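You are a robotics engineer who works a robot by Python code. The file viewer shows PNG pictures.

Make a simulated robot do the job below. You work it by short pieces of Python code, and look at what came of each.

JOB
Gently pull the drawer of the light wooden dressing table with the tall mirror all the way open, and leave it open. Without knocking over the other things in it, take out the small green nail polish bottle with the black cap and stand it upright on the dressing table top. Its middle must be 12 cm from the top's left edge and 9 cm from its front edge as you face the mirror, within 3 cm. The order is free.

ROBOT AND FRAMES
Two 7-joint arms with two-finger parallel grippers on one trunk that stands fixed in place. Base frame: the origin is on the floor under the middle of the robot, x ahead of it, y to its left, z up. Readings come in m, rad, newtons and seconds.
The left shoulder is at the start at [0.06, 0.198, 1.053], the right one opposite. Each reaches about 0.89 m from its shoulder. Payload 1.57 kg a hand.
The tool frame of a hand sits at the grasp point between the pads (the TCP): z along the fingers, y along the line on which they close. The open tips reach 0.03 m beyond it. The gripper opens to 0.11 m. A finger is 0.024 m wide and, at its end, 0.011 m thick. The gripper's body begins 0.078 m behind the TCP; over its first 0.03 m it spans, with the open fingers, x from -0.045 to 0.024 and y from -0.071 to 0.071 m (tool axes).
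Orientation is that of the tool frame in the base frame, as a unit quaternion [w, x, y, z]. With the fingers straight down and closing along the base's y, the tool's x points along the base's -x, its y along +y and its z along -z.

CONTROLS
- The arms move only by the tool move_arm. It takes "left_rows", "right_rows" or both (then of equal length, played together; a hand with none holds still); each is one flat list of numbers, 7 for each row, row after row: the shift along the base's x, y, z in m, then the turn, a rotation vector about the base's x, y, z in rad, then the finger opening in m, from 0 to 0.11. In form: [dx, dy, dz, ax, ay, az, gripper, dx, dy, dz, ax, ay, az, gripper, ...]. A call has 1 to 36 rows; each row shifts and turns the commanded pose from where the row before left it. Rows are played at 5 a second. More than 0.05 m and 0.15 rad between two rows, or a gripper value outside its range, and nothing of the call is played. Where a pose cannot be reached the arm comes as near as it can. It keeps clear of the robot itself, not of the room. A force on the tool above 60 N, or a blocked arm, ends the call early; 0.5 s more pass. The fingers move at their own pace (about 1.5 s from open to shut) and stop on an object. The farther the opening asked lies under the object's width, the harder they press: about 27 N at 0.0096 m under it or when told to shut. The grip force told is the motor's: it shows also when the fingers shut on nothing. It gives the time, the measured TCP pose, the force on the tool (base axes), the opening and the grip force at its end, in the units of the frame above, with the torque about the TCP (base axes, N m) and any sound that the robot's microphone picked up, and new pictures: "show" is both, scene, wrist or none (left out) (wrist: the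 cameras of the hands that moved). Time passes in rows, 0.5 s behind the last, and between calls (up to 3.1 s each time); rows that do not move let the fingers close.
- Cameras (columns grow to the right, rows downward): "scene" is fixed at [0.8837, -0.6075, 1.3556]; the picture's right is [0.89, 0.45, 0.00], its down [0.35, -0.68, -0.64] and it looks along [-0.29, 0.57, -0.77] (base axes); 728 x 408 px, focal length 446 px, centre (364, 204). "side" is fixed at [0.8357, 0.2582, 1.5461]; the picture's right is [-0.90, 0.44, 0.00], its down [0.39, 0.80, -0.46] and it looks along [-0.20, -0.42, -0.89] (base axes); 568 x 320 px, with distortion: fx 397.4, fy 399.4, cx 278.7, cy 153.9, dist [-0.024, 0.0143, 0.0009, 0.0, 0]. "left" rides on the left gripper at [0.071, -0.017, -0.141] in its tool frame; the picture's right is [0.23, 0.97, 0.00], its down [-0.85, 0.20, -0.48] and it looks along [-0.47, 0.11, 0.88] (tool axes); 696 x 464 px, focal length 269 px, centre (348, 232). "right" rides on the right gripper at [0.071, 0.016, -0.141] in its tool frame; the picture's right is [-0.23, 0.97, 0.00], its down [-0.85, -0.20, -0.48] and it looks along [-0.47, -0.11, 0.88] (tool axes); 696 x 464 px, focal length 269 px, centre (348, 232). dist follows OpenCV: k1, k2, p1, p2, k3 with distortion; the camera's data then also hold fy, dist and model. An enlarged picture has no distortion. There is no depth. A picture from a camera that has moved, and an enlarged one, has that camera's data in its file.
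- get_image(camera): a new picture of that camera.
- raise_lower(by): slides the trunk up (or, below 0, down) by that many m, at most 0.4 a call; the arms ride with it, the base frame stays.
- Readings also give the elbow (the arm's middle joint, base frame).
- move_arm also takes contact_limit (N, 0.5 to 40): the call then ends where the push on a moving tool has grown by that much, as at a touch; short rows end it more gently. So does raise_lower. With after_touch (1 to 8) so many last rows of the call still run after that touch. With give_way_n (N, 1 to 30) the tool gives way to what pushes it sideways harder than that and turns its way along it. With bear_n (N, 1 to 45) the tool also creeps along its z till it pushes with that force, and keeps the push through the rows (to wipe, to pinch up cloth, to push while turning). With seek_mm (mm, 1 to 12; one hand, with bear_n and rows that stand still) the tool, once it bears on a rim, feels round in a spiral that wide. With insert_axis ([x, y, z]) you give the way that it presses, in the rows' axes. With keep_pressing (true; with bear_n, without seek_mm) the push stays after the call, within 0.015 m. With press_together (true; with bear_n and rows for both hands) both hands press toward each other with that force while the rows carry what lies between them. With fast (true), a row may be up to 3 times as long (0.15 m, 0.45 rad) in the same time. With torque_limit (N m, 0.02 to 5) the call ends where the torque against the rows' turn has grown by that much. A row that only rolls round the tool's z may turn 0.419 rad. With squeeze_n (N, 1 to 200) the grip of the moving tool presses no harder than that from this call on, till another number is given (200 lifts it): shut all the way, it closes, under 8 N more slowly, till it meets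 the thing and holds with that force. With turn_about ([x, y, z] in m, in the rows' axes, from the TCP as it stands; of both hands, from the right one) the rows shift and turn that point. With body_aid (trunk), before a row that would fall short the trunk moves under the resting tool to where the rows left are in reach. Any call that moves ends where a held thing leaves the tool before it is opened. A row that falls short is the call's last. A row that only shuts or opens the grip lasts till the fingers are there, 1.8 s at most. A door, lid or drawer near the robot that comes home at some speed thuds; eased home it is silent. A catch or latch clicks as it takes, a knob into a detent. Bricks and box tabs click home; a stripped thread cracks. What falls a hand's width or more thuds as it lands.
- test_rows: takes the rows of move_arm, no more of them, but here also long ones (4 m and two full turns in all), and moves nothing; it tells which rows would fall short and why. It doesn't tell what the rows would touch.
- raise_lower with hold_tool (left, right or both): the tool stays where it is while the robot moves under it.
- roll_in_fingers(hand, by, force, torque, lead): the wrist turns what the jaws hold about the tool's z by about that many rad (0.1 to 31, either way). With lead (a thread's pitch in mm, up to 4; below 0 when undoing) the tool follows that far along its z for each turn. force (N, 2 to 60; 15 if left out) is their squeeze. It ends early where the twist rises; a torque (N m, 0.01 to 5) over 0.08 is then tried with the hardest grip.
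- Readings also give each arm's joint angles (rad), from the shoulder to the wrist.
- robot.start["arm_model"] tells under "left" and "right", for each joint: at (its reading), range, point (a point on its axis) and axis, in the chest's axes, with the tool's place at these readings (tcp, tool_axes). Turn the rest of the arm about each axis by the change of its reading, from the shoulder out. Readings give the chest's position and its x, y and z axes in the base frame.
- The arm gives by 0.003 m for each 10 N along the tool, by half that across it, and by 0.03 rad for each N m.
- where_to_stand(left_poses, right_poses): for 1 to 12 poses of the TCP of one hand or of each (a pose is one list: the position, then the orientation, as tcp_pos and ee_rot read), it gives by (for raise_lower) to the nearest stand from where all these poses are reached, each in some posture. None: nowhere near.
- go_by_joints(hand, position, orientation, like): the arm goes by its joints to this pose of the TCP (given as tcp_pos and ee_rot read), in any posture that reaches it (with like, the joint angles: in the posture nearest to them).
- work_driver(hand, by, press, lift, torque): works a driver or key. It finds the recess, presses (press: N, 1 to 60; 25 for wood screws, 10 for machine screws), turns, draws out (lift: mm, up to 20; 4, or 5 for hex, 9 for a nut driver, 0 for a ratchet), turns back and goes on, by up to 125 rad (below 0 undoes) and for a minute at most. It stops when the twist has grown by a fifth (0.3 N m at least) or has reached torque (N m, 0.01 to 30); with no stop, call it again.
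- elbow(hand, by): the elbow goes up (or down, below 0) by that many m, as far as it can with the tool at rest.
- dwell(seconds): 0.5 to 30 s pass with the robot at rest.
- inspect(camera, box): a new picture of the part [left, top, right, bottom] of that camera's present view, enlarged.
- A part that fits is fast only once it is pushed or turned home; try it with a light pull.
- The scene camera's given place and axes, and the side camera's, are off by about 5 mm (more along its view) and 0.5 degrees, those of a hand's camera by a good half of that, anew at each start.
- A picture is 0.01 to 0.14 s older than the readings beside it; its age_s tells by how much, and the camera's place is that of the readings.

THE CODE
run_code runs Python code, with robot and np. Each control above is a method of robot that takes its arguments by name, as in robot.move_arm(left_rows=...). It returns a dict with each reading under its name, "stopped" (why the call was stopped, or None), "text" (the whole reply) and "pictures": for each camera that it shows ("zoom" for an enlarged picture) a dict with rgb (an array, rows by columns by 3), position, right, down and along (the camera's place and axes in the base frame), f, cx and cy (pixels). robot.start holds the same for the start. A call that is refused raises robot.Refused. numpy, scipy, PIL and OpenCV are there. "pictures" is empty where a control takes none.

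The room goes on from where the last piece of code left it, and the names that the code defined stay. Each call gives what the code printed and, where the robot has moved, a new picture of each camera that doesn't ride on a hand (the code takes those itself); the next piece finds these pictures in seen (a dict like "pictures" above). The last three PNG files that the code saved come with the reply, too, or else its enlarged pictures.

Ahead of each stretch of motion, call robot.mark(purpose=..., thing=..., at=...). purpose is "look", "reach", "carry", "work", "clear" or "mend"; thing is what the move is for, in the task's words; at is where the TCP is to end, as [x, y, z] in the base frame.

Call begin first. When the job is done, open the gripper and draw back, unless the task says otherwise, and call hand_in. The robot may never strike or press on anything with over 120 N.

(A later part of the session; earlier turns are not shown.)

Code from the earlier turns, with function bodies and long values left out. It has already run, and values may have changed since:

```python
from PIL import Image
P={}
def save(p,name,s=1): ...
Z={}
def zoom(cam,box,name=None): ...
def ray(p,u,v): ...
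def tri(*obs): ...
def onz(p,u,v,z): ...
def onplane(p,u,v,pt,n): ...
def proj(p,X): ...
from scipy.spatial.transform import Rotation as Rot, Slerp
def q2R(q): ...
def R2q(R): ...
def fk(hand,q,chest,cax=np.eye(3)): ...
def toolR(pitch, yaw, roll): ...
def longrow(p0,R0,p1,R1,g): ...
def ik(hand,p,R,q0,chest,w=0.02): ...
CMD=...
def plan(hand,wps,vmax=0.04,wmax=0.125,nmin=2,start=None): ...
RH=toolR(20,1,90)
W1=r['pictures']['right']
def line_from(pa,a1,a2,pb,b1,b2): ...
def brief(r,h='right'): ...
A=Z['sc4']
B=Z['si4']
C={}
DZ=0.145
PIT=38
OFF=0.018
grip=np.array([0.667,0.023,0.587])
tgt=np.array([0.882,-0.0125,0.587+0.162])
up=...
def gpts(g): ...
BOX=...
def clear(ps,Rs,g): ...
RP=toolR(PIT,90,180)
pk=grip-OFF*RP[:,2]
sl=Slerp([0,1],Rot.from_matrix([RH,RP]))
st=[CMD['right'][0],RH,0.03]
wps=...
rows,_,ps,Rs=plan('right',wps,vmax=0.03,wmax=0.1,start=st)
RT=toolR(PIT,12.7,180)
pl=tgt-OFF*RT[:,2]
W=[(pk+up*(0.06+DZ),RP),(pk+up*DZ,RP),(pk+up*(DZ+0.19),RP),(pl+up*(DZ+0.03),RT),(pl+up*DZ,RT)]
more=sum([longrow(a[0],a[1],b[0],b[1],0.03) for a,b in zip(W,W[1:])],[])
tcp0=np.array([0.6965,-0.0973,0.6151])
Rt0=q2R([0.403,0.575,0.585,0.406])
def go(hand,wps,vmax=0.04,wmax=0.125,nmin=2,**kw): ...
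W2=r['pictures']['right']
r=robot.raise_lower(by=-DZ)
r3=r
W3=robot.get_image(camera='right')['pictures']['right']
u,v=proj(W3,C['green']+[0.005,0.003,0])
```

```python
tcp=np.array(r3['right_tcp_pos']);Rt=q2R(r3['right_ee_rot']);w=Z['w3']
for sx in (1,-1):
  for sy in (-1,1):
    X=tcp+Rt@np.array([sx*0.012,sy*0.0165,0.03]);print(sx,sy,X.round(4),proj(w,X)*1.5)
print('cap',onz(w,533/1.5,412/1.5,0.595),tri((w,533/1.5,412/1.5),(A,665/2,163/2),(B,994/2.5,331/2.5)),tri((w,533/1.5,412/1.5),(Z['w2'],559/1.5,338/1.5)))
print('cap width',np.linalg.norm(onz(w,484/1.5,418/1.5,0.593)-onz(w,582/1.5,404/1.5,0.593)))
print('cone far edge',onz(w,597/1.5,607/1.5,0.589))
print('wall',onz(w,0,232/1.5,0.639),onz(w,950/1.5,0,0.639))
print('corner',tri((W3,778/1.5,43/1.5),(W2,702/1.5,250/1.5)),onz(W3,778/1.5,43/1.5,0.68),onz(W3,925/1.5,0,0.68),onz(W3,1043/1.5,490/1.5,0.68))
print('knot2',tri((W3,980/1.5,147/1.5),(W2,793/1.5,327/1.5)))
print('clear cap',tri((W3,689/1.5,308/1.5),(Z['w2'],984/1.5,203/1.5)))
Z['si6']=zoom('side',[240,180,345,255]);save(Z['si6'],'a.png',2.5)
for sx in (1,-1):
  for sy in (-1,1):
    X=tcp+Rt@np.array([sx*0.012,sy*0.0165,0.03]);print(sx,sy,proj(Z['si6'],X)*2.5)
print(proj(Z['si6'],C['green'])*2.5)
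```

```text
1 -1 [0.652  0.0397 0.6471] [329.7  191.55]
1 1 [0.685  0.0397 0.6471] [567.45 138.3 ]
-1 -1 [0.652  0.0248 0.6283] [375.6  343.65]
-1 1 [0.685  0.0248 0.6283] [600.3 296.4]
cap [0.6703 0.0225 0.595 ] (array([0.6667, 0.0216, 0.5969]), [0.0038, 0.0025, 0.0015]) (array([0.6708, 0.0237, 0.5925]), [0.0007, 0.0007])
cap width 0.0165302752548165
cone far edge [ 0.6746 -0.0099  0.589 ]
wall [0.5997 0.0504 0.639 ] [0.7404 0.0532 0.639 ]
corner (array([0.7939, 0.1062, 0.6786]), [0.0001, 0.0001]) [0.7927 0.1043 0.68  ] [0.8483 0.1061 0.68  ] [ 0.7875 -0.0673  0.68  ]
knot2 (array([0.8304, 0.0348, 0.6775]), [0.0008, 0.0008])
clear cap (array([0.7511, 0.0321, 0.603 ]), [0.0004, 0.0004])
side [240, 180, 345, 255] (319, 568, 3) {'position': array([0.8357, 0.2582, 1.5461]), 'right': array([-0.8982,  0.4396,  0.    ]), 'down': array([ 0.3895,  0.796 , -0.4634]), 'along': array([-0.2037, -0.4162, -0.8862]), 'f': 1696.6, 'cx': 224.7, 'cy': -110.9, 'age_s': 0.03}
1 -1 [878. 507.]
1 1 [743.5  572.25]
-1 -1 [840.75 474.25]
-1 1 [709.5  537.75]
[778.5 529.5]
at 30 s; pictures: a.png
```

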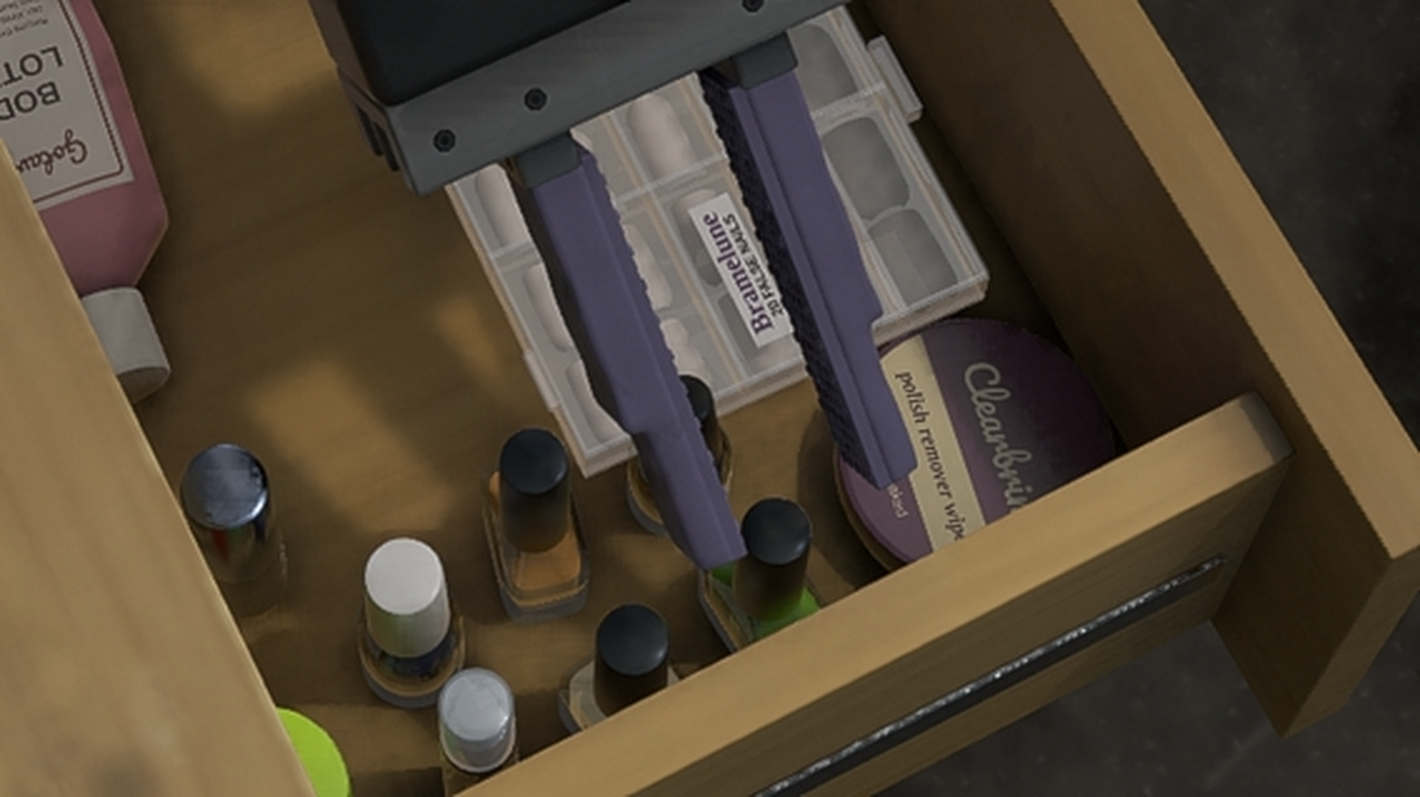

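```python
pk=CMD['right'][0]+np.array([-0.001,0.001,-0.060])
robot.mark(purpose='reach',thing='small green nail polish bottle with the black cap',at=[0.667,0.0098,0.597])
r=go('right',[(pk,RP,0.03)],vmax=0.012,contact_limit=4,show='wrist');r4=r
W4=r['pictures']['right']
Z['w4']=zoom('right',[254,158,464,298]);save(Z['w4'],'a.png',1.5)
Z['si7']=zoom('side',[240,190,345,265]);save(Z['si7'],'b.png',2.5)
print(proj(Z['w4'],[0.6703,0.0225,0.595])*1.5)
```

```text
8 rows
stopped None
clock 32.9
right_tcp_pos [0.6679, 0.0099, 0.5976]
right_ee_rot [-0.309, 0.636, 0.637, 0.307]
right_force [0.2, -0.2, 0.3]
right_ft_torque [0.01, -0.02, 0.03]
right_grip_width 0.0306
right_finger_force 0.2
right_joint angles [-0.007, 1.452, -0.185, 0.717, 0.827, 1.148, 1.129]
right_elbow [0.3691, -0.2036, 0.9068]
right joints allow a turn about the tool's z of [1.92, -4.363]
chest position [0.0031, 0.0005, 0.9076]
right [254, 158, 464, 298] (464, 696, 3) {'position': array([ 0.6845, -0.0561,  0.7391]), 'right': array([ 0.974 , -0.138 , -0.1794]), 'down': array([-0.1973, -0.9059, -0.3747]), 'along': array([-0.1108,  0.4004, -0.9096]), 'f': 892.9, 'cx': 311.5, 'cy': 245.3, 'age_s': 0.046}
side [240, 190, 345, 265] (319, 568, 3) {'position': array([0.8357, 0.2582, 1.5461]), 'right': array([-0.8982,  0.4396,  0.    ]), 'down': array([ 0.3895,  0.796 , -0.4634]), 'along': array([-0.2037, -0.4162, -0.8862]), 'f': 1696.6, 'cx': 224.7, 'cy': -153.6, 'age_s': 0.045}
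[476.85 250.35]
at 33 s; pictures: scene, side, a.png, b.png
```

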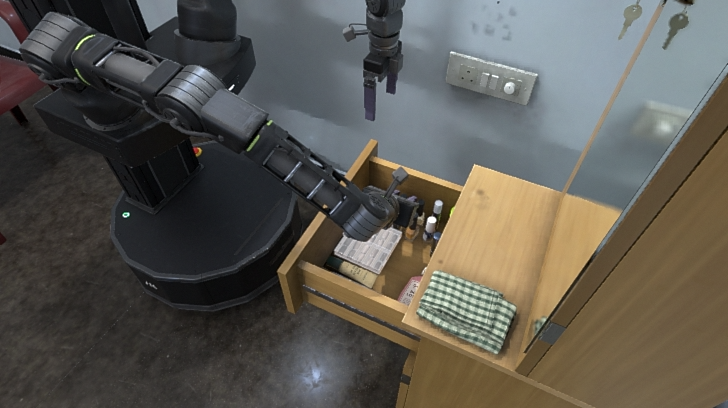

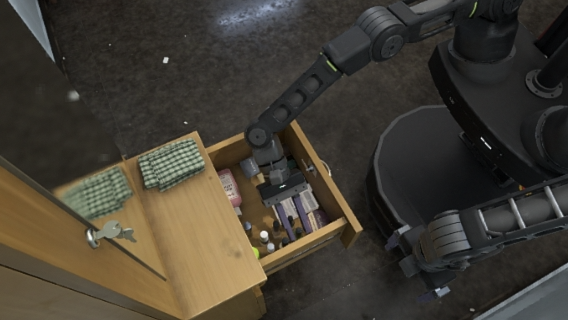

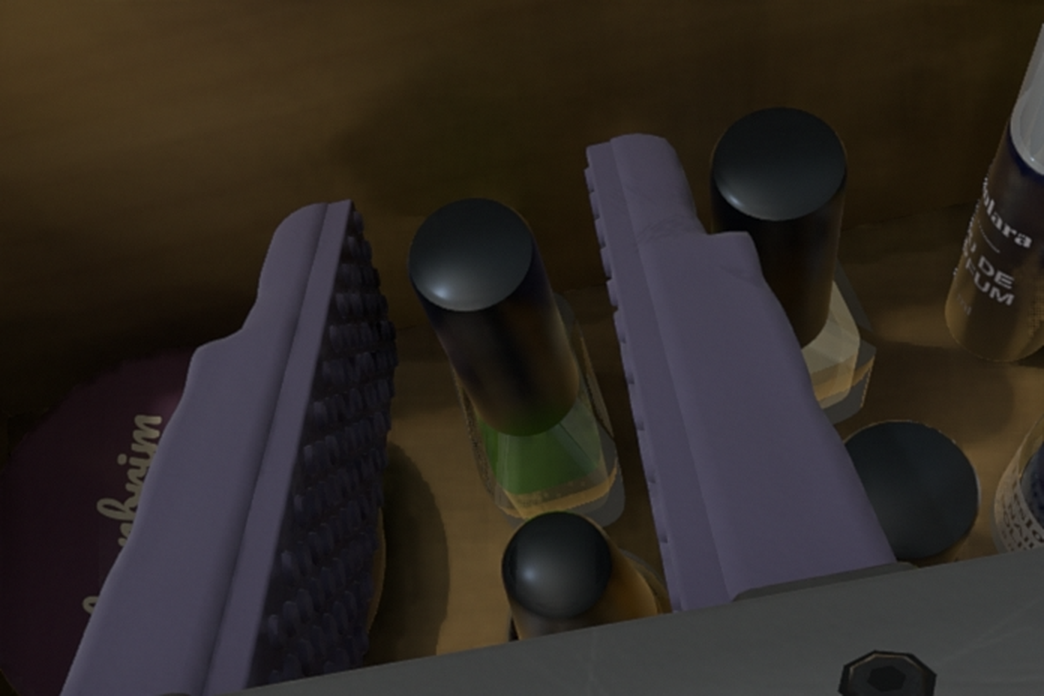

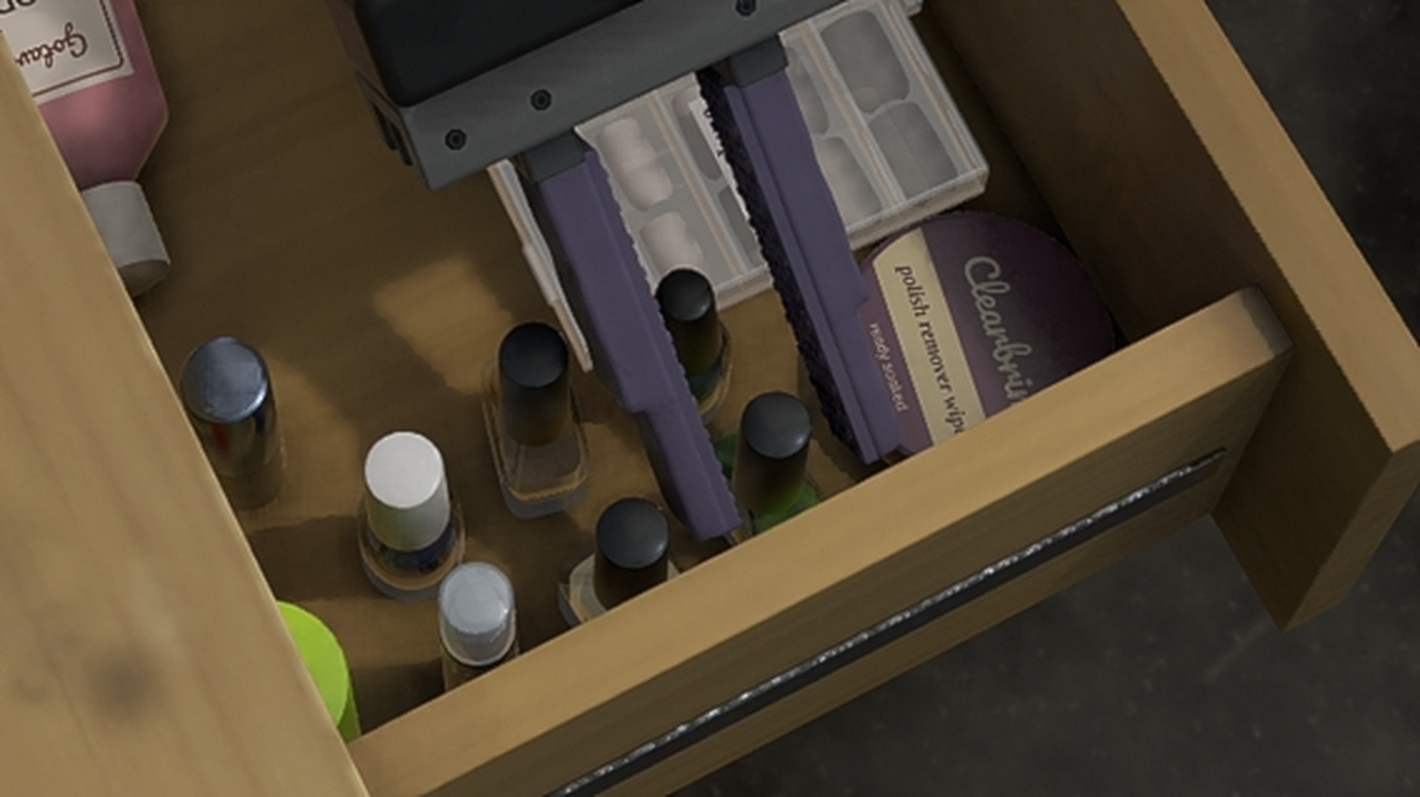

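```python
r=robot.move_arm(right_rows=[0,0,0,0,0,0,0.0]*2,squeeze_n=12);CMD['right'][2]=0.0;brief(r);r5=r
Z['w5']=zoom('right',[254,158,464,298]);save(Z['w5'],'a.png',1.5)
Z['si8']=zoom('side',[240,190,345,265]);save(Z['si8'],'b.png',2.5)
```

```text
stopped None
clock 34.6
right_tcp_pos [0.6678, 0.0097, 0.5974]
right_ee_rot [-0.309, 0.635, 0.638, 0.308]
right_force [0.1, 0.9, -0.3]
right_mean force [0.15, 0.1, -0.04]
right_ft_torque [0.07, 0.03, 0.01]
right_grip_width 0.0156
right_finger_force 10.4
right_joint angles [-0.007, 1.454, -0.185, 0.717, 0.827, 1.148, 1.126]
right_elbow [0.3691, -0.2036, 0.9068]
right joints allow a turn about the tool's z of [1.92, -4.363]
chest position [0.0031, 0.0005, 0.9076]
right [254, 158, 464, 298] (464, 696, 3) {'position': array([ 0.6843, -0.0565,  0.7389]), 'right': array([ 0.9744, -0.137 , -0.1782]), 'down': array([-0.1961, -0.9056, -0.3761]), 'along': array([-0.1098,  0.4015, -0.9092]), 'f': 892.9, 'cx': 311.5, 'cy': 245.3, 'age_s': 0.024}
side [240, 190, 345, 265] (319, 568, 3) {'position': array([0.8357, 0.2582, 1.5461]), 'right': array([-0.8982,  0.4396,  0.    ]), 'down': array([ 0.3895,  0.796 , -0.4634]), 'along': array([-0.2037, -0.4162, -0.8862]), 'f': 1696.6, 'cx': 224.7, 'cy': -153.6, 'age_s': 0.024}
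at 35 s; pictures: scene, side, a.png, b.png
```

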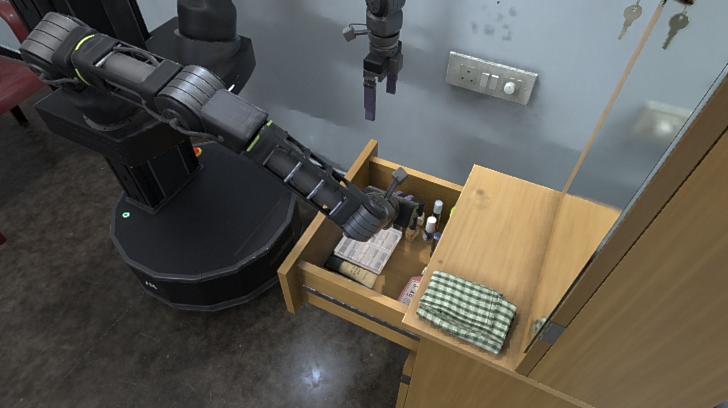

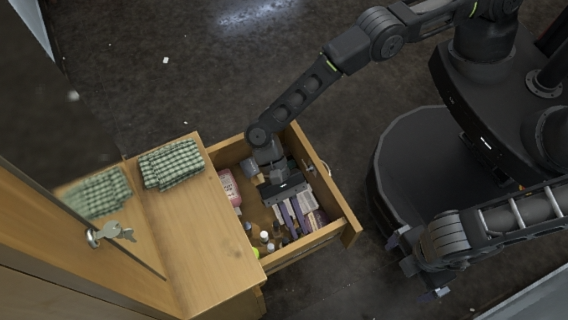

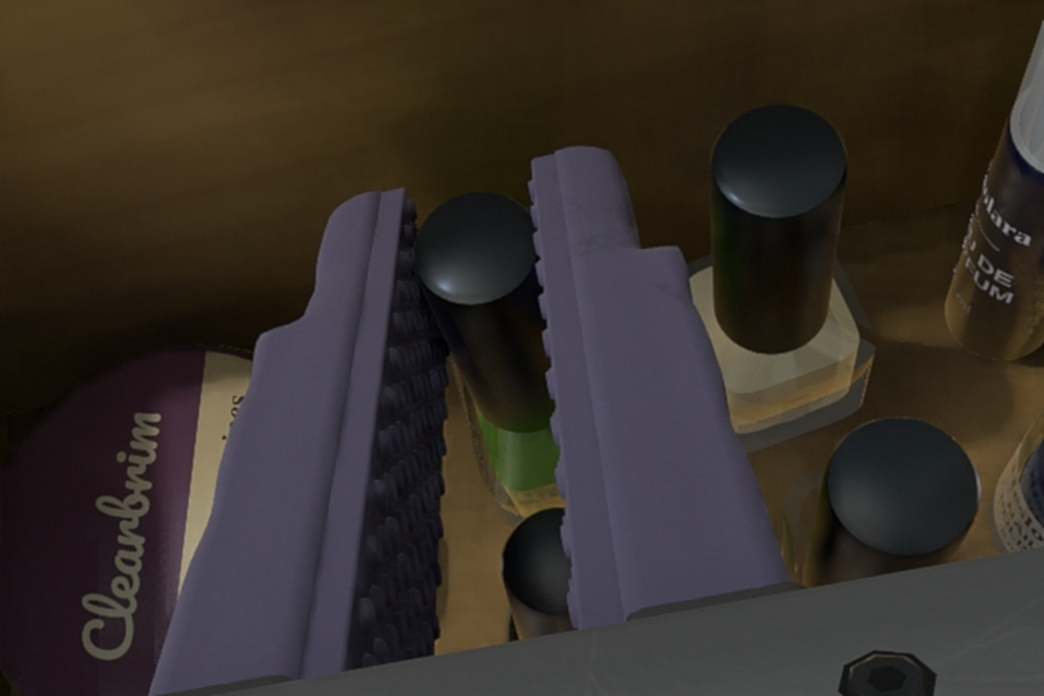

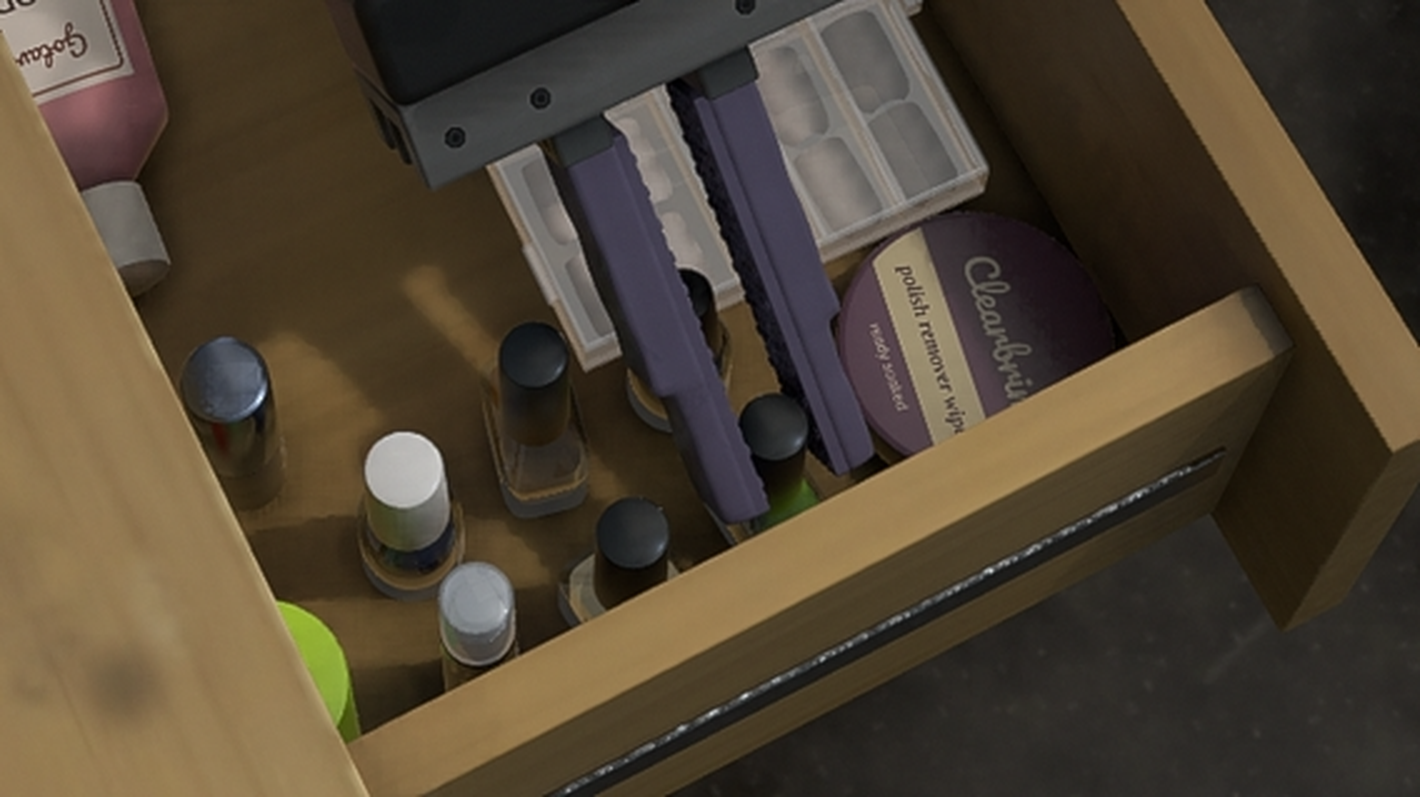

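```python
p=np.array(r5['right_tcp_pos']);CMD['right'][0]=p.copy()
TG=np.array([0.8832,-0.0115])
yaw=12.8;RT=toolR(PIT,yaw,180)
pl=np.r_[TG-0.0142*np.array([np.cos(np.radians(yaw)),np.sin(np.radians(yaw))]),0.759]
wps=[(p+up*0.10,RP,0.0),(np.array([0.70,0.003,0.778]),toolR(PIT,76,180),0.0),(np.array([0.78,-0.006,0.797]),toolR(PIT,46,180),0.0),(pl+up*0.018,RT,0.0)]
rows,_,ps,Rs=plan('right',wps,vmax=0.02,wmax=0.085)
print(len(rows)//7,clear(ps,Rs,0.016));print(ps.round(3))
t=robot.test_rows(right_rows=rows+[0,0,-0.025,0,0,0,0])['text'];print(t)
assert 'every row' in t
robot.mark(purpose='carry',thing='small green nail polish bottle with the black cap',at=[float(x) for x in pl])
r=go('right',wps,vmax=0.02,wmax=0.085,show='wrist');r6=r
W6=r['pictures']['right'];save(W6,'a.png',1.5)
X=np.r_[TG,0.73]
u,v=proj(P['scene'],X);Z['sc9']=zoom('scene',[int(u-60),int(v-40),int(u+60),int(v+40)]);save(Z['sc9'],'b.png',2)
u,v=proj(P['side'],X);Z['si9']=zoom('side',[int(u-48),int(v-27),int(u+48),int(v+27)]);save(Z['si9'],'c.png',2.5)
print(R2q(RT))
```

```text
25 {'front': (np.float64(0.028), 0), 'lwall': (np.float64(0.01), 0), 'rwall': (np.float64(0.072), 0), 'handle': (np.float64(0.055), 0), 'lock': (np.float64(0.01), 0), 'top': (np.float64(0.051), 0), 'cloth': (np.float64(0.075), 4), 'mirror': (np.float64(0.06), 25)}
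[[ 0.668  0.01   0.597]
 [ 0.668  0.01   0.604]
 [ 0.668  0.01   0.617]
 [ 0.668  0.01   0.637]
 [ 0.668  0.01   0.657]
 [ 0.668  0.01   0.676]
 [ 0.668  0.01   0.695]
 [ 0.67   0.009  0.715]
 [ 0.676  0.008  0.737]
 [ 0.684  0.006  0.757]
 [ 0.694  0.004  0.773]
 [ 0.703  0.002  0.78 ]
 [ 0.714  0.001  0.785]
 [ 0.726 -0.     0.789]
 [ 0.74  -0.002  0.792]
 [ 0.753 -0.003  0.795]
 [ 0.767 -0.005  0.796]
 [ 0.78  -0.006  0.797]
 [ 0.793 -0.007  0.797]
 [ 0.806 -0.009  0.795]
 [ 0.818 -0.01   0.793]
 [ 0.831 -0.011  0.791]
 [ 0.844 -0.012  0.787]
 [ 0.857 -0.013  0.782]
 [ 0.865 -0.014  0.779]
 [ 0.869 -0.015  0.777]]
every row is in reach
25 rows
stopped None
clock 40.4
right_tcp_pos [0.8697, -0.011, 0.7779]
right_ee_rot [-0.049, 0.893, 0.101, 0.435]
right_force [0.0, -0.4, -0.1]
right_ft_torque [0.01, 0.0, -0.03]
right_grip_width 0.0155
right_finger_force 10.3
right_joint angles [-0.461, 1.436, -0.925, 0.571, 0.841, 0.485, 2.822]
right_elbow [0.3506, -0.0989, 0.9617]
right joints allow a turn about the tool's z of [0.175, -6.283]
chest position [0.0026, 0.0006, 0.9063]
scene [450, 161, 570, 241] (408, 728, 3) {'position': array([ 0.8837, -0.6075,  1.3556]), 'right': array([0.891 , 0.4539, 0.    ]), 'down': array([ 0.3479, -0.6828, -0.6425]), 'along': array([-0.2916,  0.5724, -0.7663]), 'f': 2276.0, 'cx': -380.6, 'cy': 219.3, 'age_s': 0.034}
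side [153, 214, 249, 268] (319, 568, 3) {'position': array([0.8357, 0.2582, 1.5461]), 'right': array([-0.8982,  0.4396,  0.    ]), 'down': array([ 0.3895,  0.796 , -0.4634]), 'along': array([-0.2037, -0.4162, -0.8862]), 'f': 2341.2, 'cx': 743.1, 'cy': -352.1, 'age_s': 0.042}
[-0.0488647636426408, 0.893192689144656, 0.10018761261437086, 0.43563918236462584]
at 40 s; pictures: scene, side, a.png, b.png, c.png
```

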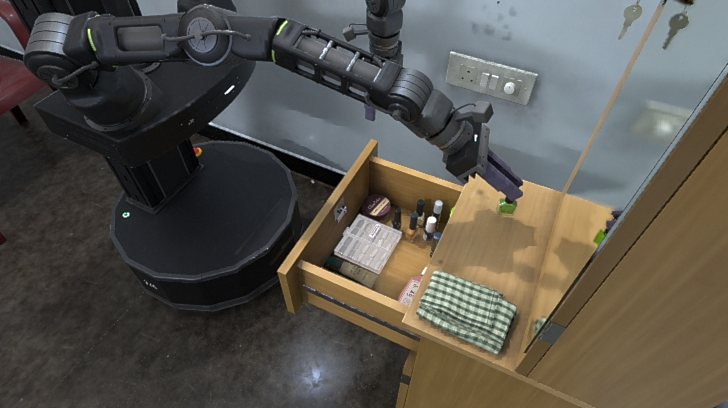

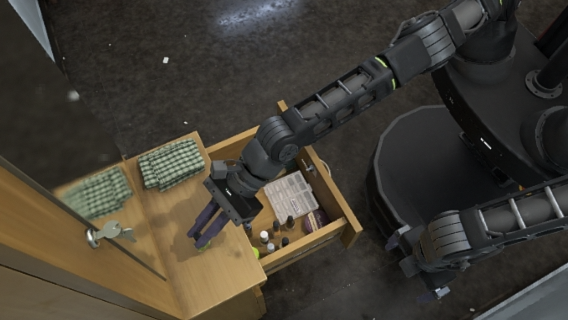

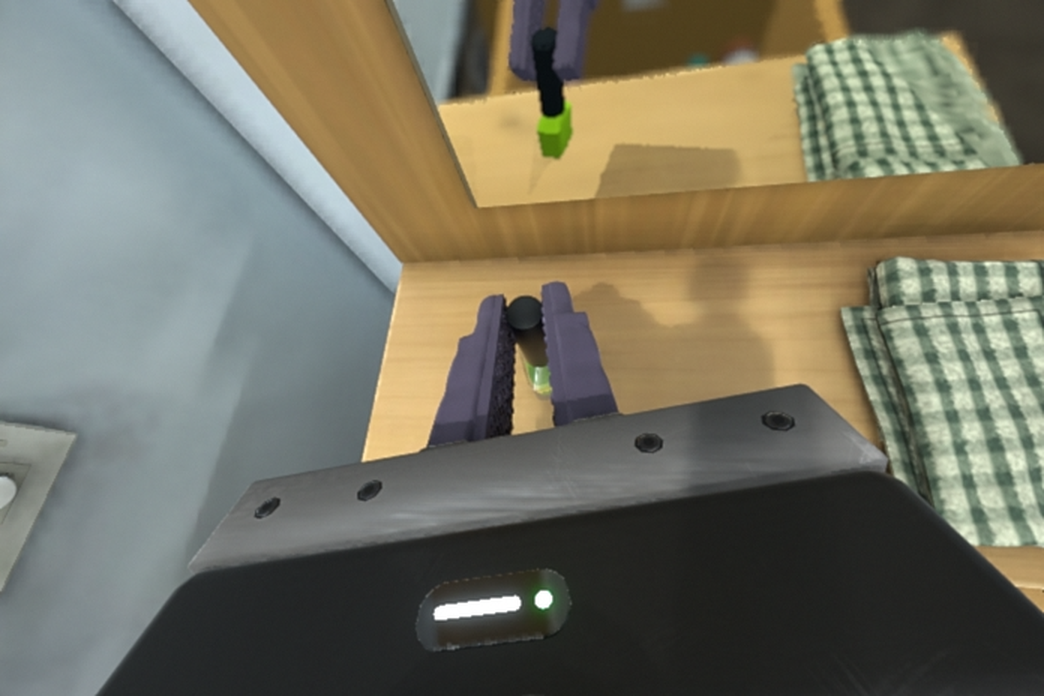

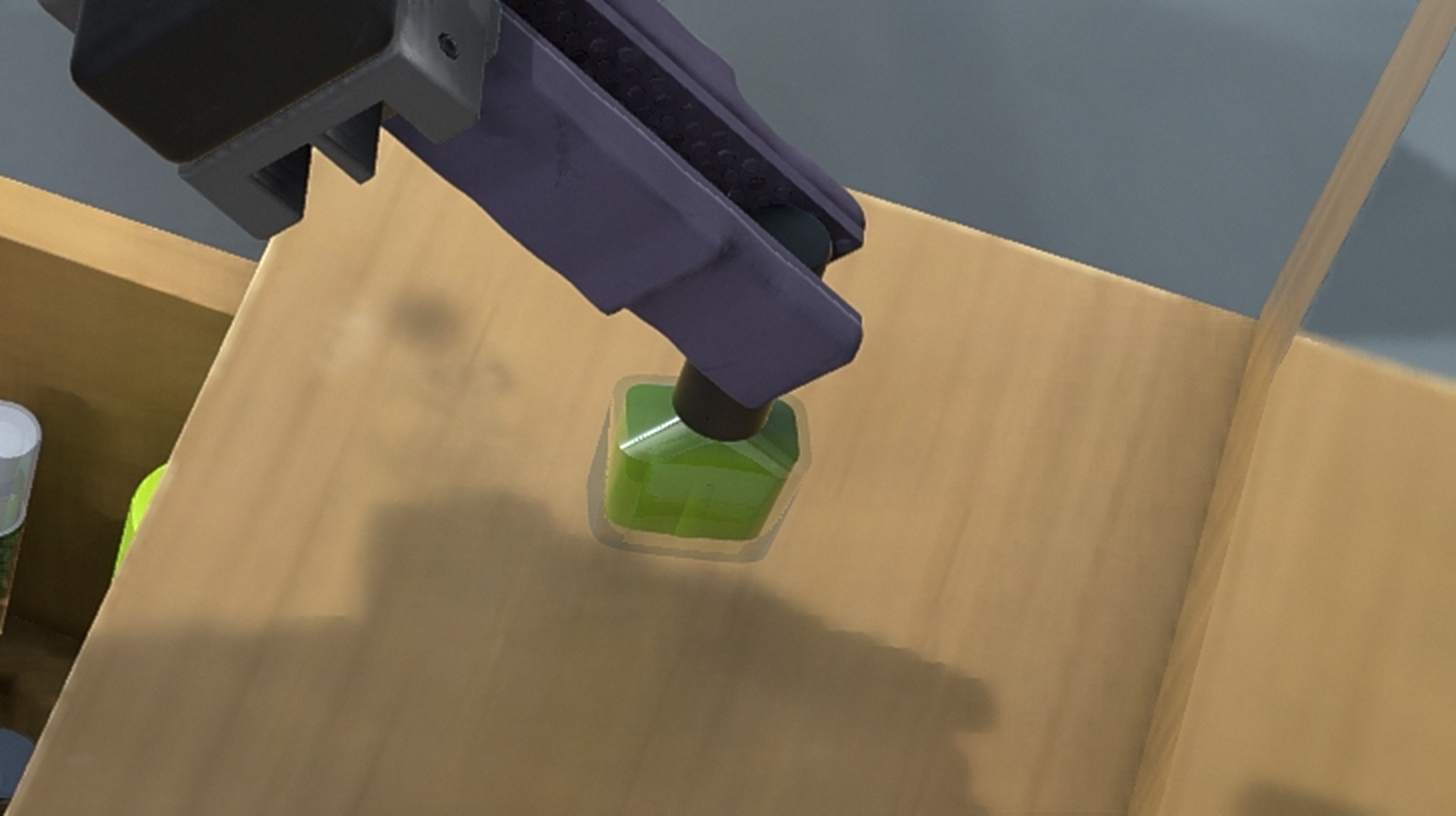

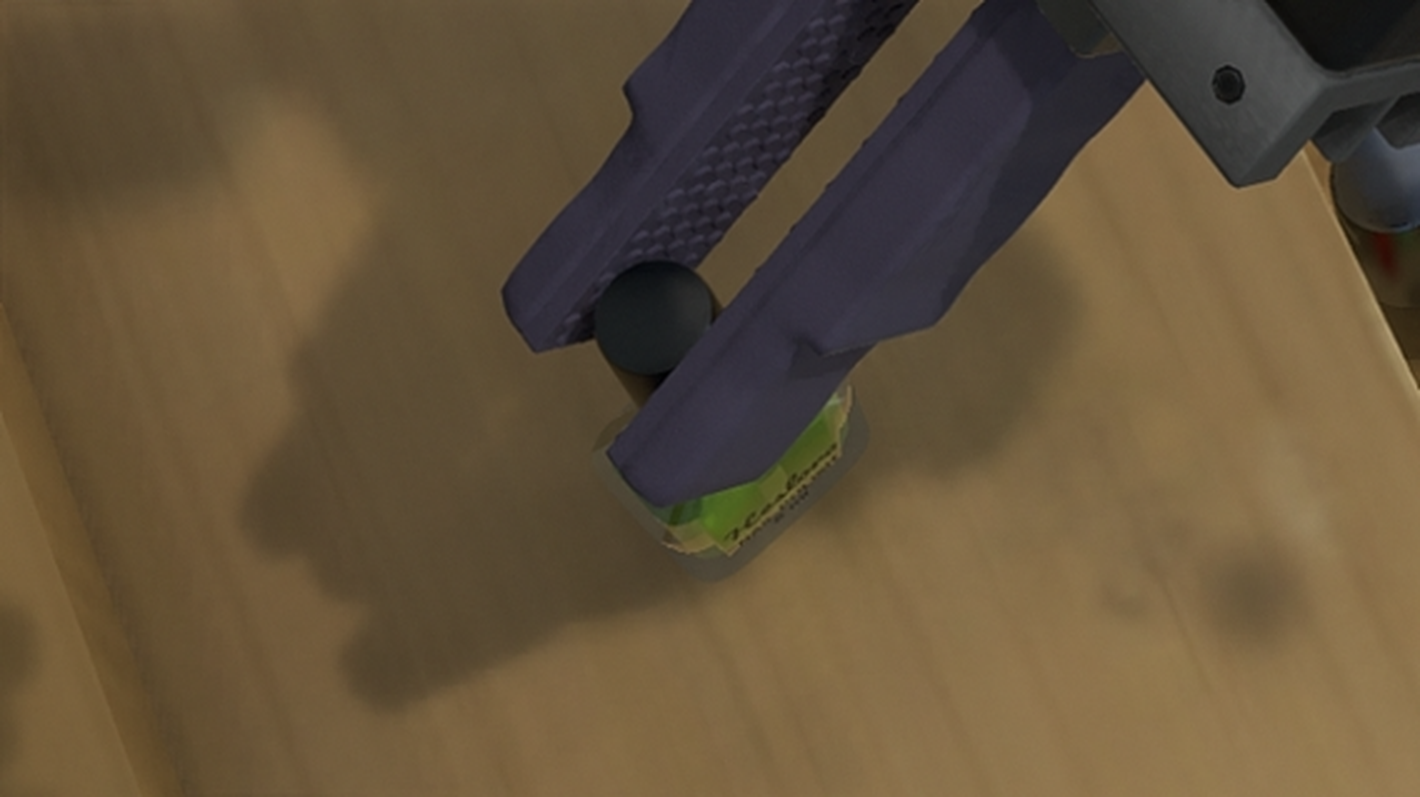

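```python
FL=np.array([0.7886,0.1054]);FR=np.array([0.795,-0.298])
ey=(FR-FL)/np.linalg.norm(FR-FL);ex=np.array([-ey[1],ey[0]])
cap,e=tri((Z['sc9'],786/2,240/2),(Z['si9'],654/2.5,317/2.5));print(cap,e,'from left',(cap[:2]-FL)@ey,'from front',(cap[:2]-FL)@ex)
print('base',proj(Z['sc9'],cap-up*0.077)*2,proj(Z['si9'],cap-up*0.077)*2.5)
corr=FL+0.12*ey+0.09*ex-cap[:2];print(corr)
assert np.linalg.norm(corr)<0.008 and 0.768<cap[2]<0.785
rows=[corr[0]/2,corr[1]/2,-0.004,0,0,0,0]*2+[0,0,-0.003,0,0,0,0]+[0,0,-0.0012,0,0,0,0]*14
robot.mark(purpose='carry',thing='small green nail polish bottle with the black cap',at=[float(x) for x in pl])
r=robot.move_arm(right_rows=[float(x) for x in rows],contact_limit=2.5);brief(r);r7=r
X=np.r_[TG,0.72]
u,v=proj(P['scene'],X);bs=[int(u-60),int(v-40),int(u+60),int(v+40)];Z['sc10']=zoom('scene',bs);save(Z['sc10'],'b.png',2)
u,v=proj(P['side'],X);bi=[int(u-48),int(v-27),int(u+48),int(v+27)];Z['si10']=zoom('side',bi);save(Z['si10'],'c.png',2.5)
Z['w7']=zoom('right',[254,158,464,298]);save(Z['w7'],'a.png',1.5)
```

```text
[ 0.882  -0.0122  0.7747] [0.0014, 0.0014] from left 0.11906682087317819 from front 0.09152274125677459
base [685.6 522.8] [759.25 461.25]
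[-0.00150775 -0.00095722]
stopped stopped in row 12 (right hand): the force on the tool changed by as much as was asked; the commanded pose now lies on the row's line, as far along as the tool got
clock 43.2
right_tcp_pos [0.8668, -0.0154, 0.7576]
right_ee_rot [-0.049, 0.893, 0.102, 0.435]
right_force [-0.1, 0.4, 0.9]
right_ft_torque [-0.03, -0.03, -0.01]
right_grip_width 0.0155
right_finger_force 10.0
right_joint angles [-0.464, 1.431, -0.881, 0.632, 0.857, 0.429, 2.763]
right_elbow [0.3465, -0.0997, 0.9635]
right joints allow a turn about the tool's z of [0.175, -6.283]
chest position [0.0026, 0.0006, 0.9063]
>> stopped in row 12 (right hand): the force on the tool changed by as much as was asked; the commanded pose now lies on the row's line, as far along as the tool got
scene [449, 164, 569, 244] (408, 728, 3) {'position': array([ 0.8837, -0.6075,  1.3556]), 'right': array([0.891 , 0.4539, 0.    ]), 'down': array([ 0.3479, -0.6828, -0.6425]), 'along': array([-0.2916,  0.5724, -0.7663]), 'f': 2276.0, 'cx': -375.5, 'cy': 204.0, 'age_s': 0.033}
side [153, 216, 249, 270] (319, 568, 3) {'position': array([0.8357, 0.2582, 1.5461]), 'right': array([-0.8982,  0.4396,  0.    ]), 'down': array([ 0.3895,  0.796 , -0.4634]), 'along': array([-0.2037, -0.4162, -0.8862]), 'f': 2341.2, 'cx': 743.1, 'cy': -363.8, 'age_s': 0.041}
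right [254, 158, 464, 298] (464, 696, 3) {'position': array([ 0.8043, -0.0457,  0.8998]), 'right': array([ 0.0816, -0.9808, -0.1771]), 'down': array([-0.925 , -0.0083, -0.3798]), 'along': array([ 0.3711,  0.1948, -0.9079]), 'f': 892.9, 'cx': 311.5, 'cy': 245.3, 'age_s': 0.042}
at 43 s; pictures: scene, side, b.png, c.png, a.png
```

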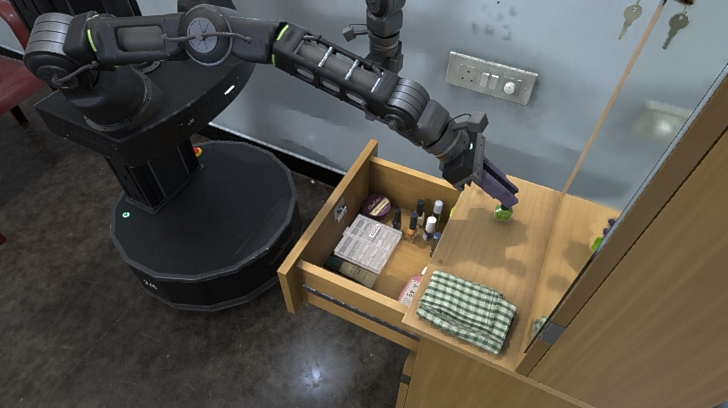

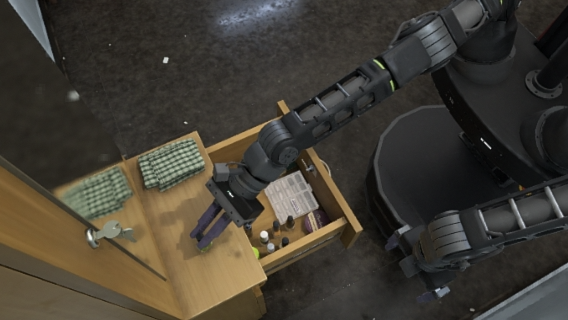

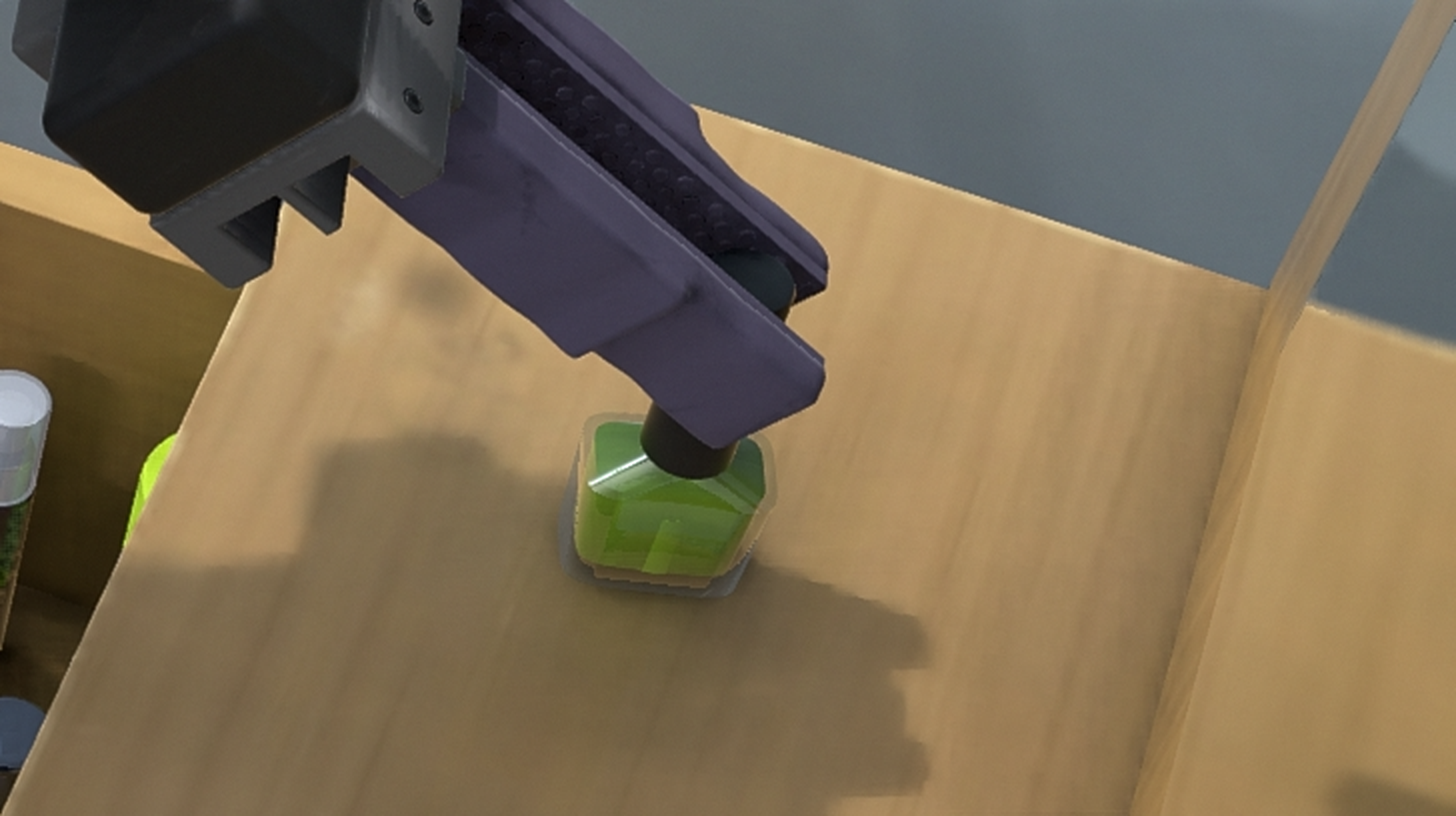

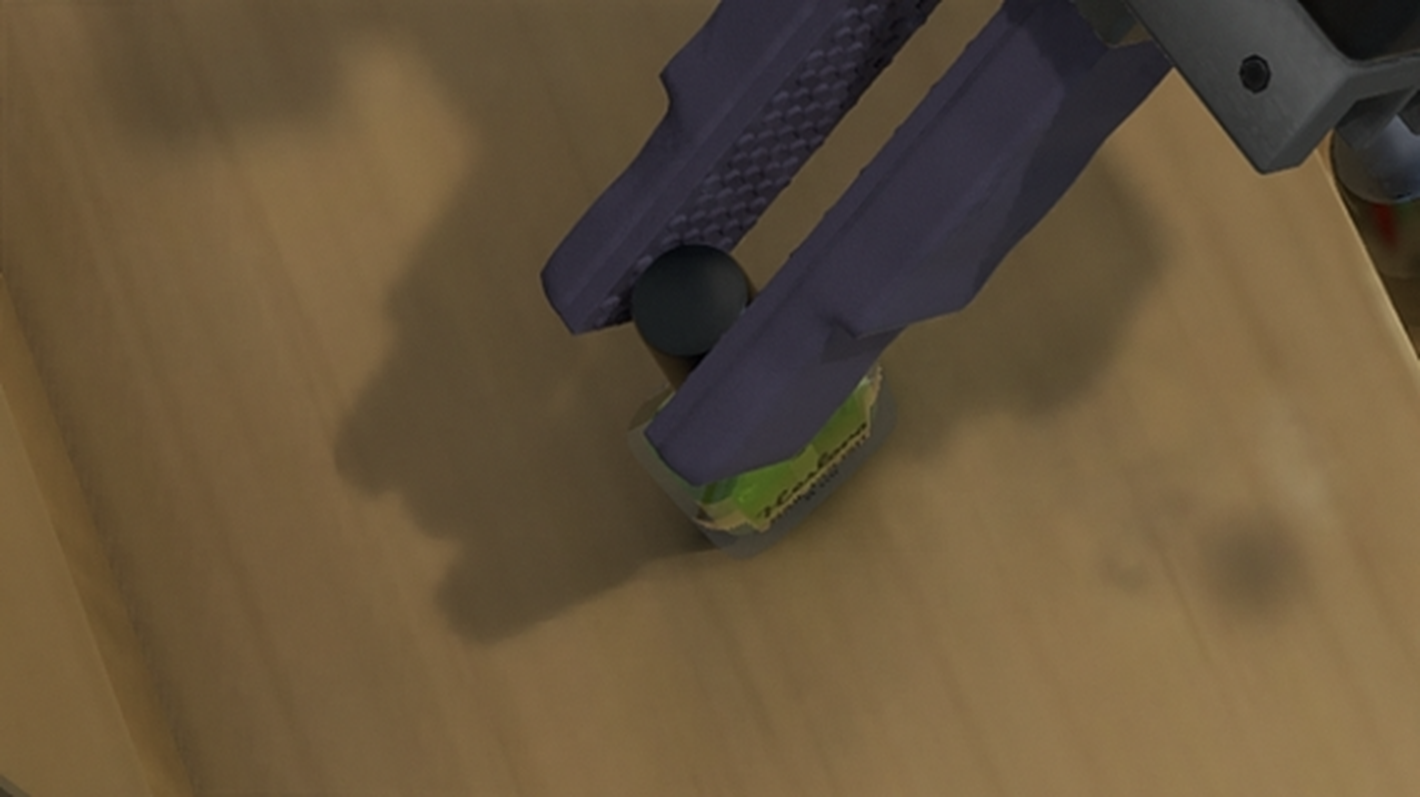

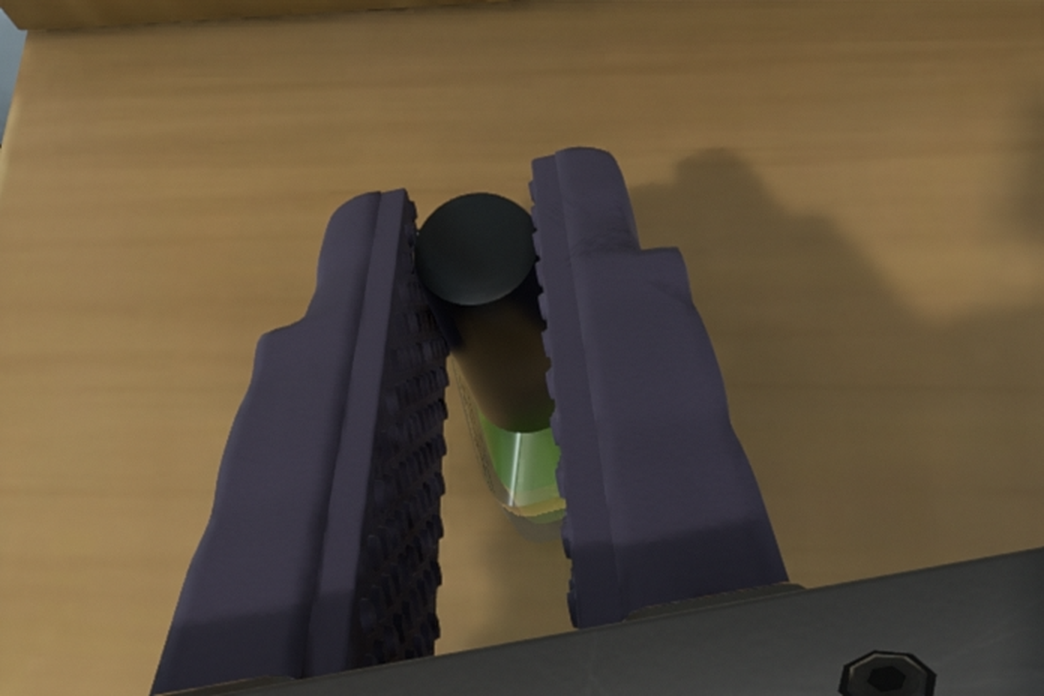

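```python
p=np.array(r7['right_tcp_pos']);end=p-0.15*RT[:,2]+up*0.01
robot.mark(purpose='clear',thing='small green nail polish bottle with the black cap',at=[float(x) for x in end])
CMD['right']=[p,RT,0.04]
rows,_,_,_=plan('right',[(end,RT,0.09)],vmax=0.025)
t=robot.test_rows(right_rows=rows)['text'];print(t);assert 'every row' in t
r=robot.move_arm(right_rows=[0,0,0,0,0,0,0.04]);print(r['right_grip_width'],r['stopped'])
assert r['right_grip_width']>0.03
r=go('right',[(end,RT,0.09)],vmax=0.025)
Z['sc11']=zoom('scene',bs);save(Z['sc11'],'a.png',2)
Z['si11']=zoom('side',[150,170,330,300]);save(Z['si11'],'b.png',2.5)
Z['sc12']=zoom('scene',[350,180,470,260])
Image.fromarray(np.vstack([Z['sc4']['rgb'],Z['sc12']['rgb']]).astype(np.uint8)).save('c.png')
```

```text
every row is in reach
0.0396 None
9 rows
stopped None
clock 47.2
right_tcp_pos [0.7518, -0.0414, 0.8602]
right_ee_rot [-0.048, 0.894, 0.101, 0.435]
right_force [-1.3, -0.3, 0.2]
right_ft_torque [0.0, 0.03, 0.0]
right_grip_width 0.0901
right_finger_force 0.0
right_joint angles [-0.801, 0.846, -0.796, 1.466, 0.848, 0.229, 2.452]
right_elbow [0.2514, -0.111, 1.1333]
right joints allow a turn about the tool's z of [0.698, -6.283]
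chest position [0.0023, 0.0005, 0.9063]
scene [449, 164, 569, 244] (408, 728, 3) {'position': array([ 0.8837, -0.6075,  1.3556]), 'right': array([0.891 , 0.4539, 0.    ]), 'down': array([ 0.3479, -0.6828, -0.6425]), 'along': array([-0.2916,  0.5724, -0.7663]), 'f': 2276.0, 'cx': -375.5, 'cy': 204.0, 'age_s': 0.049}
side [150, 170, 330, 300] (319, 568, 3) {'position': array([0.8357, 0.2582, 1.5461]), 'right': array([-0.8982,  0.4396,  0.    ]), 'down': array([ 0.3895,  0.796 , -0.4634]), 'along': array([-0.2037, -0.4162, -0.8862]), 'f': 976.7, 'cx': 379.5, 'cy': -39.5, 'age_s': 0.024}
scene [350, 180, 470, 260] (408, 728, 3) {'position': array([ 0.8837, -0.6075,  1.3556]), 'right': array([0.891 , 0.4539, 0.    ]), 'down': array([ 0.3479, -0.6828, -0.6425]), 'along': array([-0.2916,  0.5724, -0.7663]), 'f': 2276.0, 'cx': 129.4, 'cy': 122.4, 'age_s': 0.049}
at 47 s; pictures: scene, side, a.png, b.png, c.png
```

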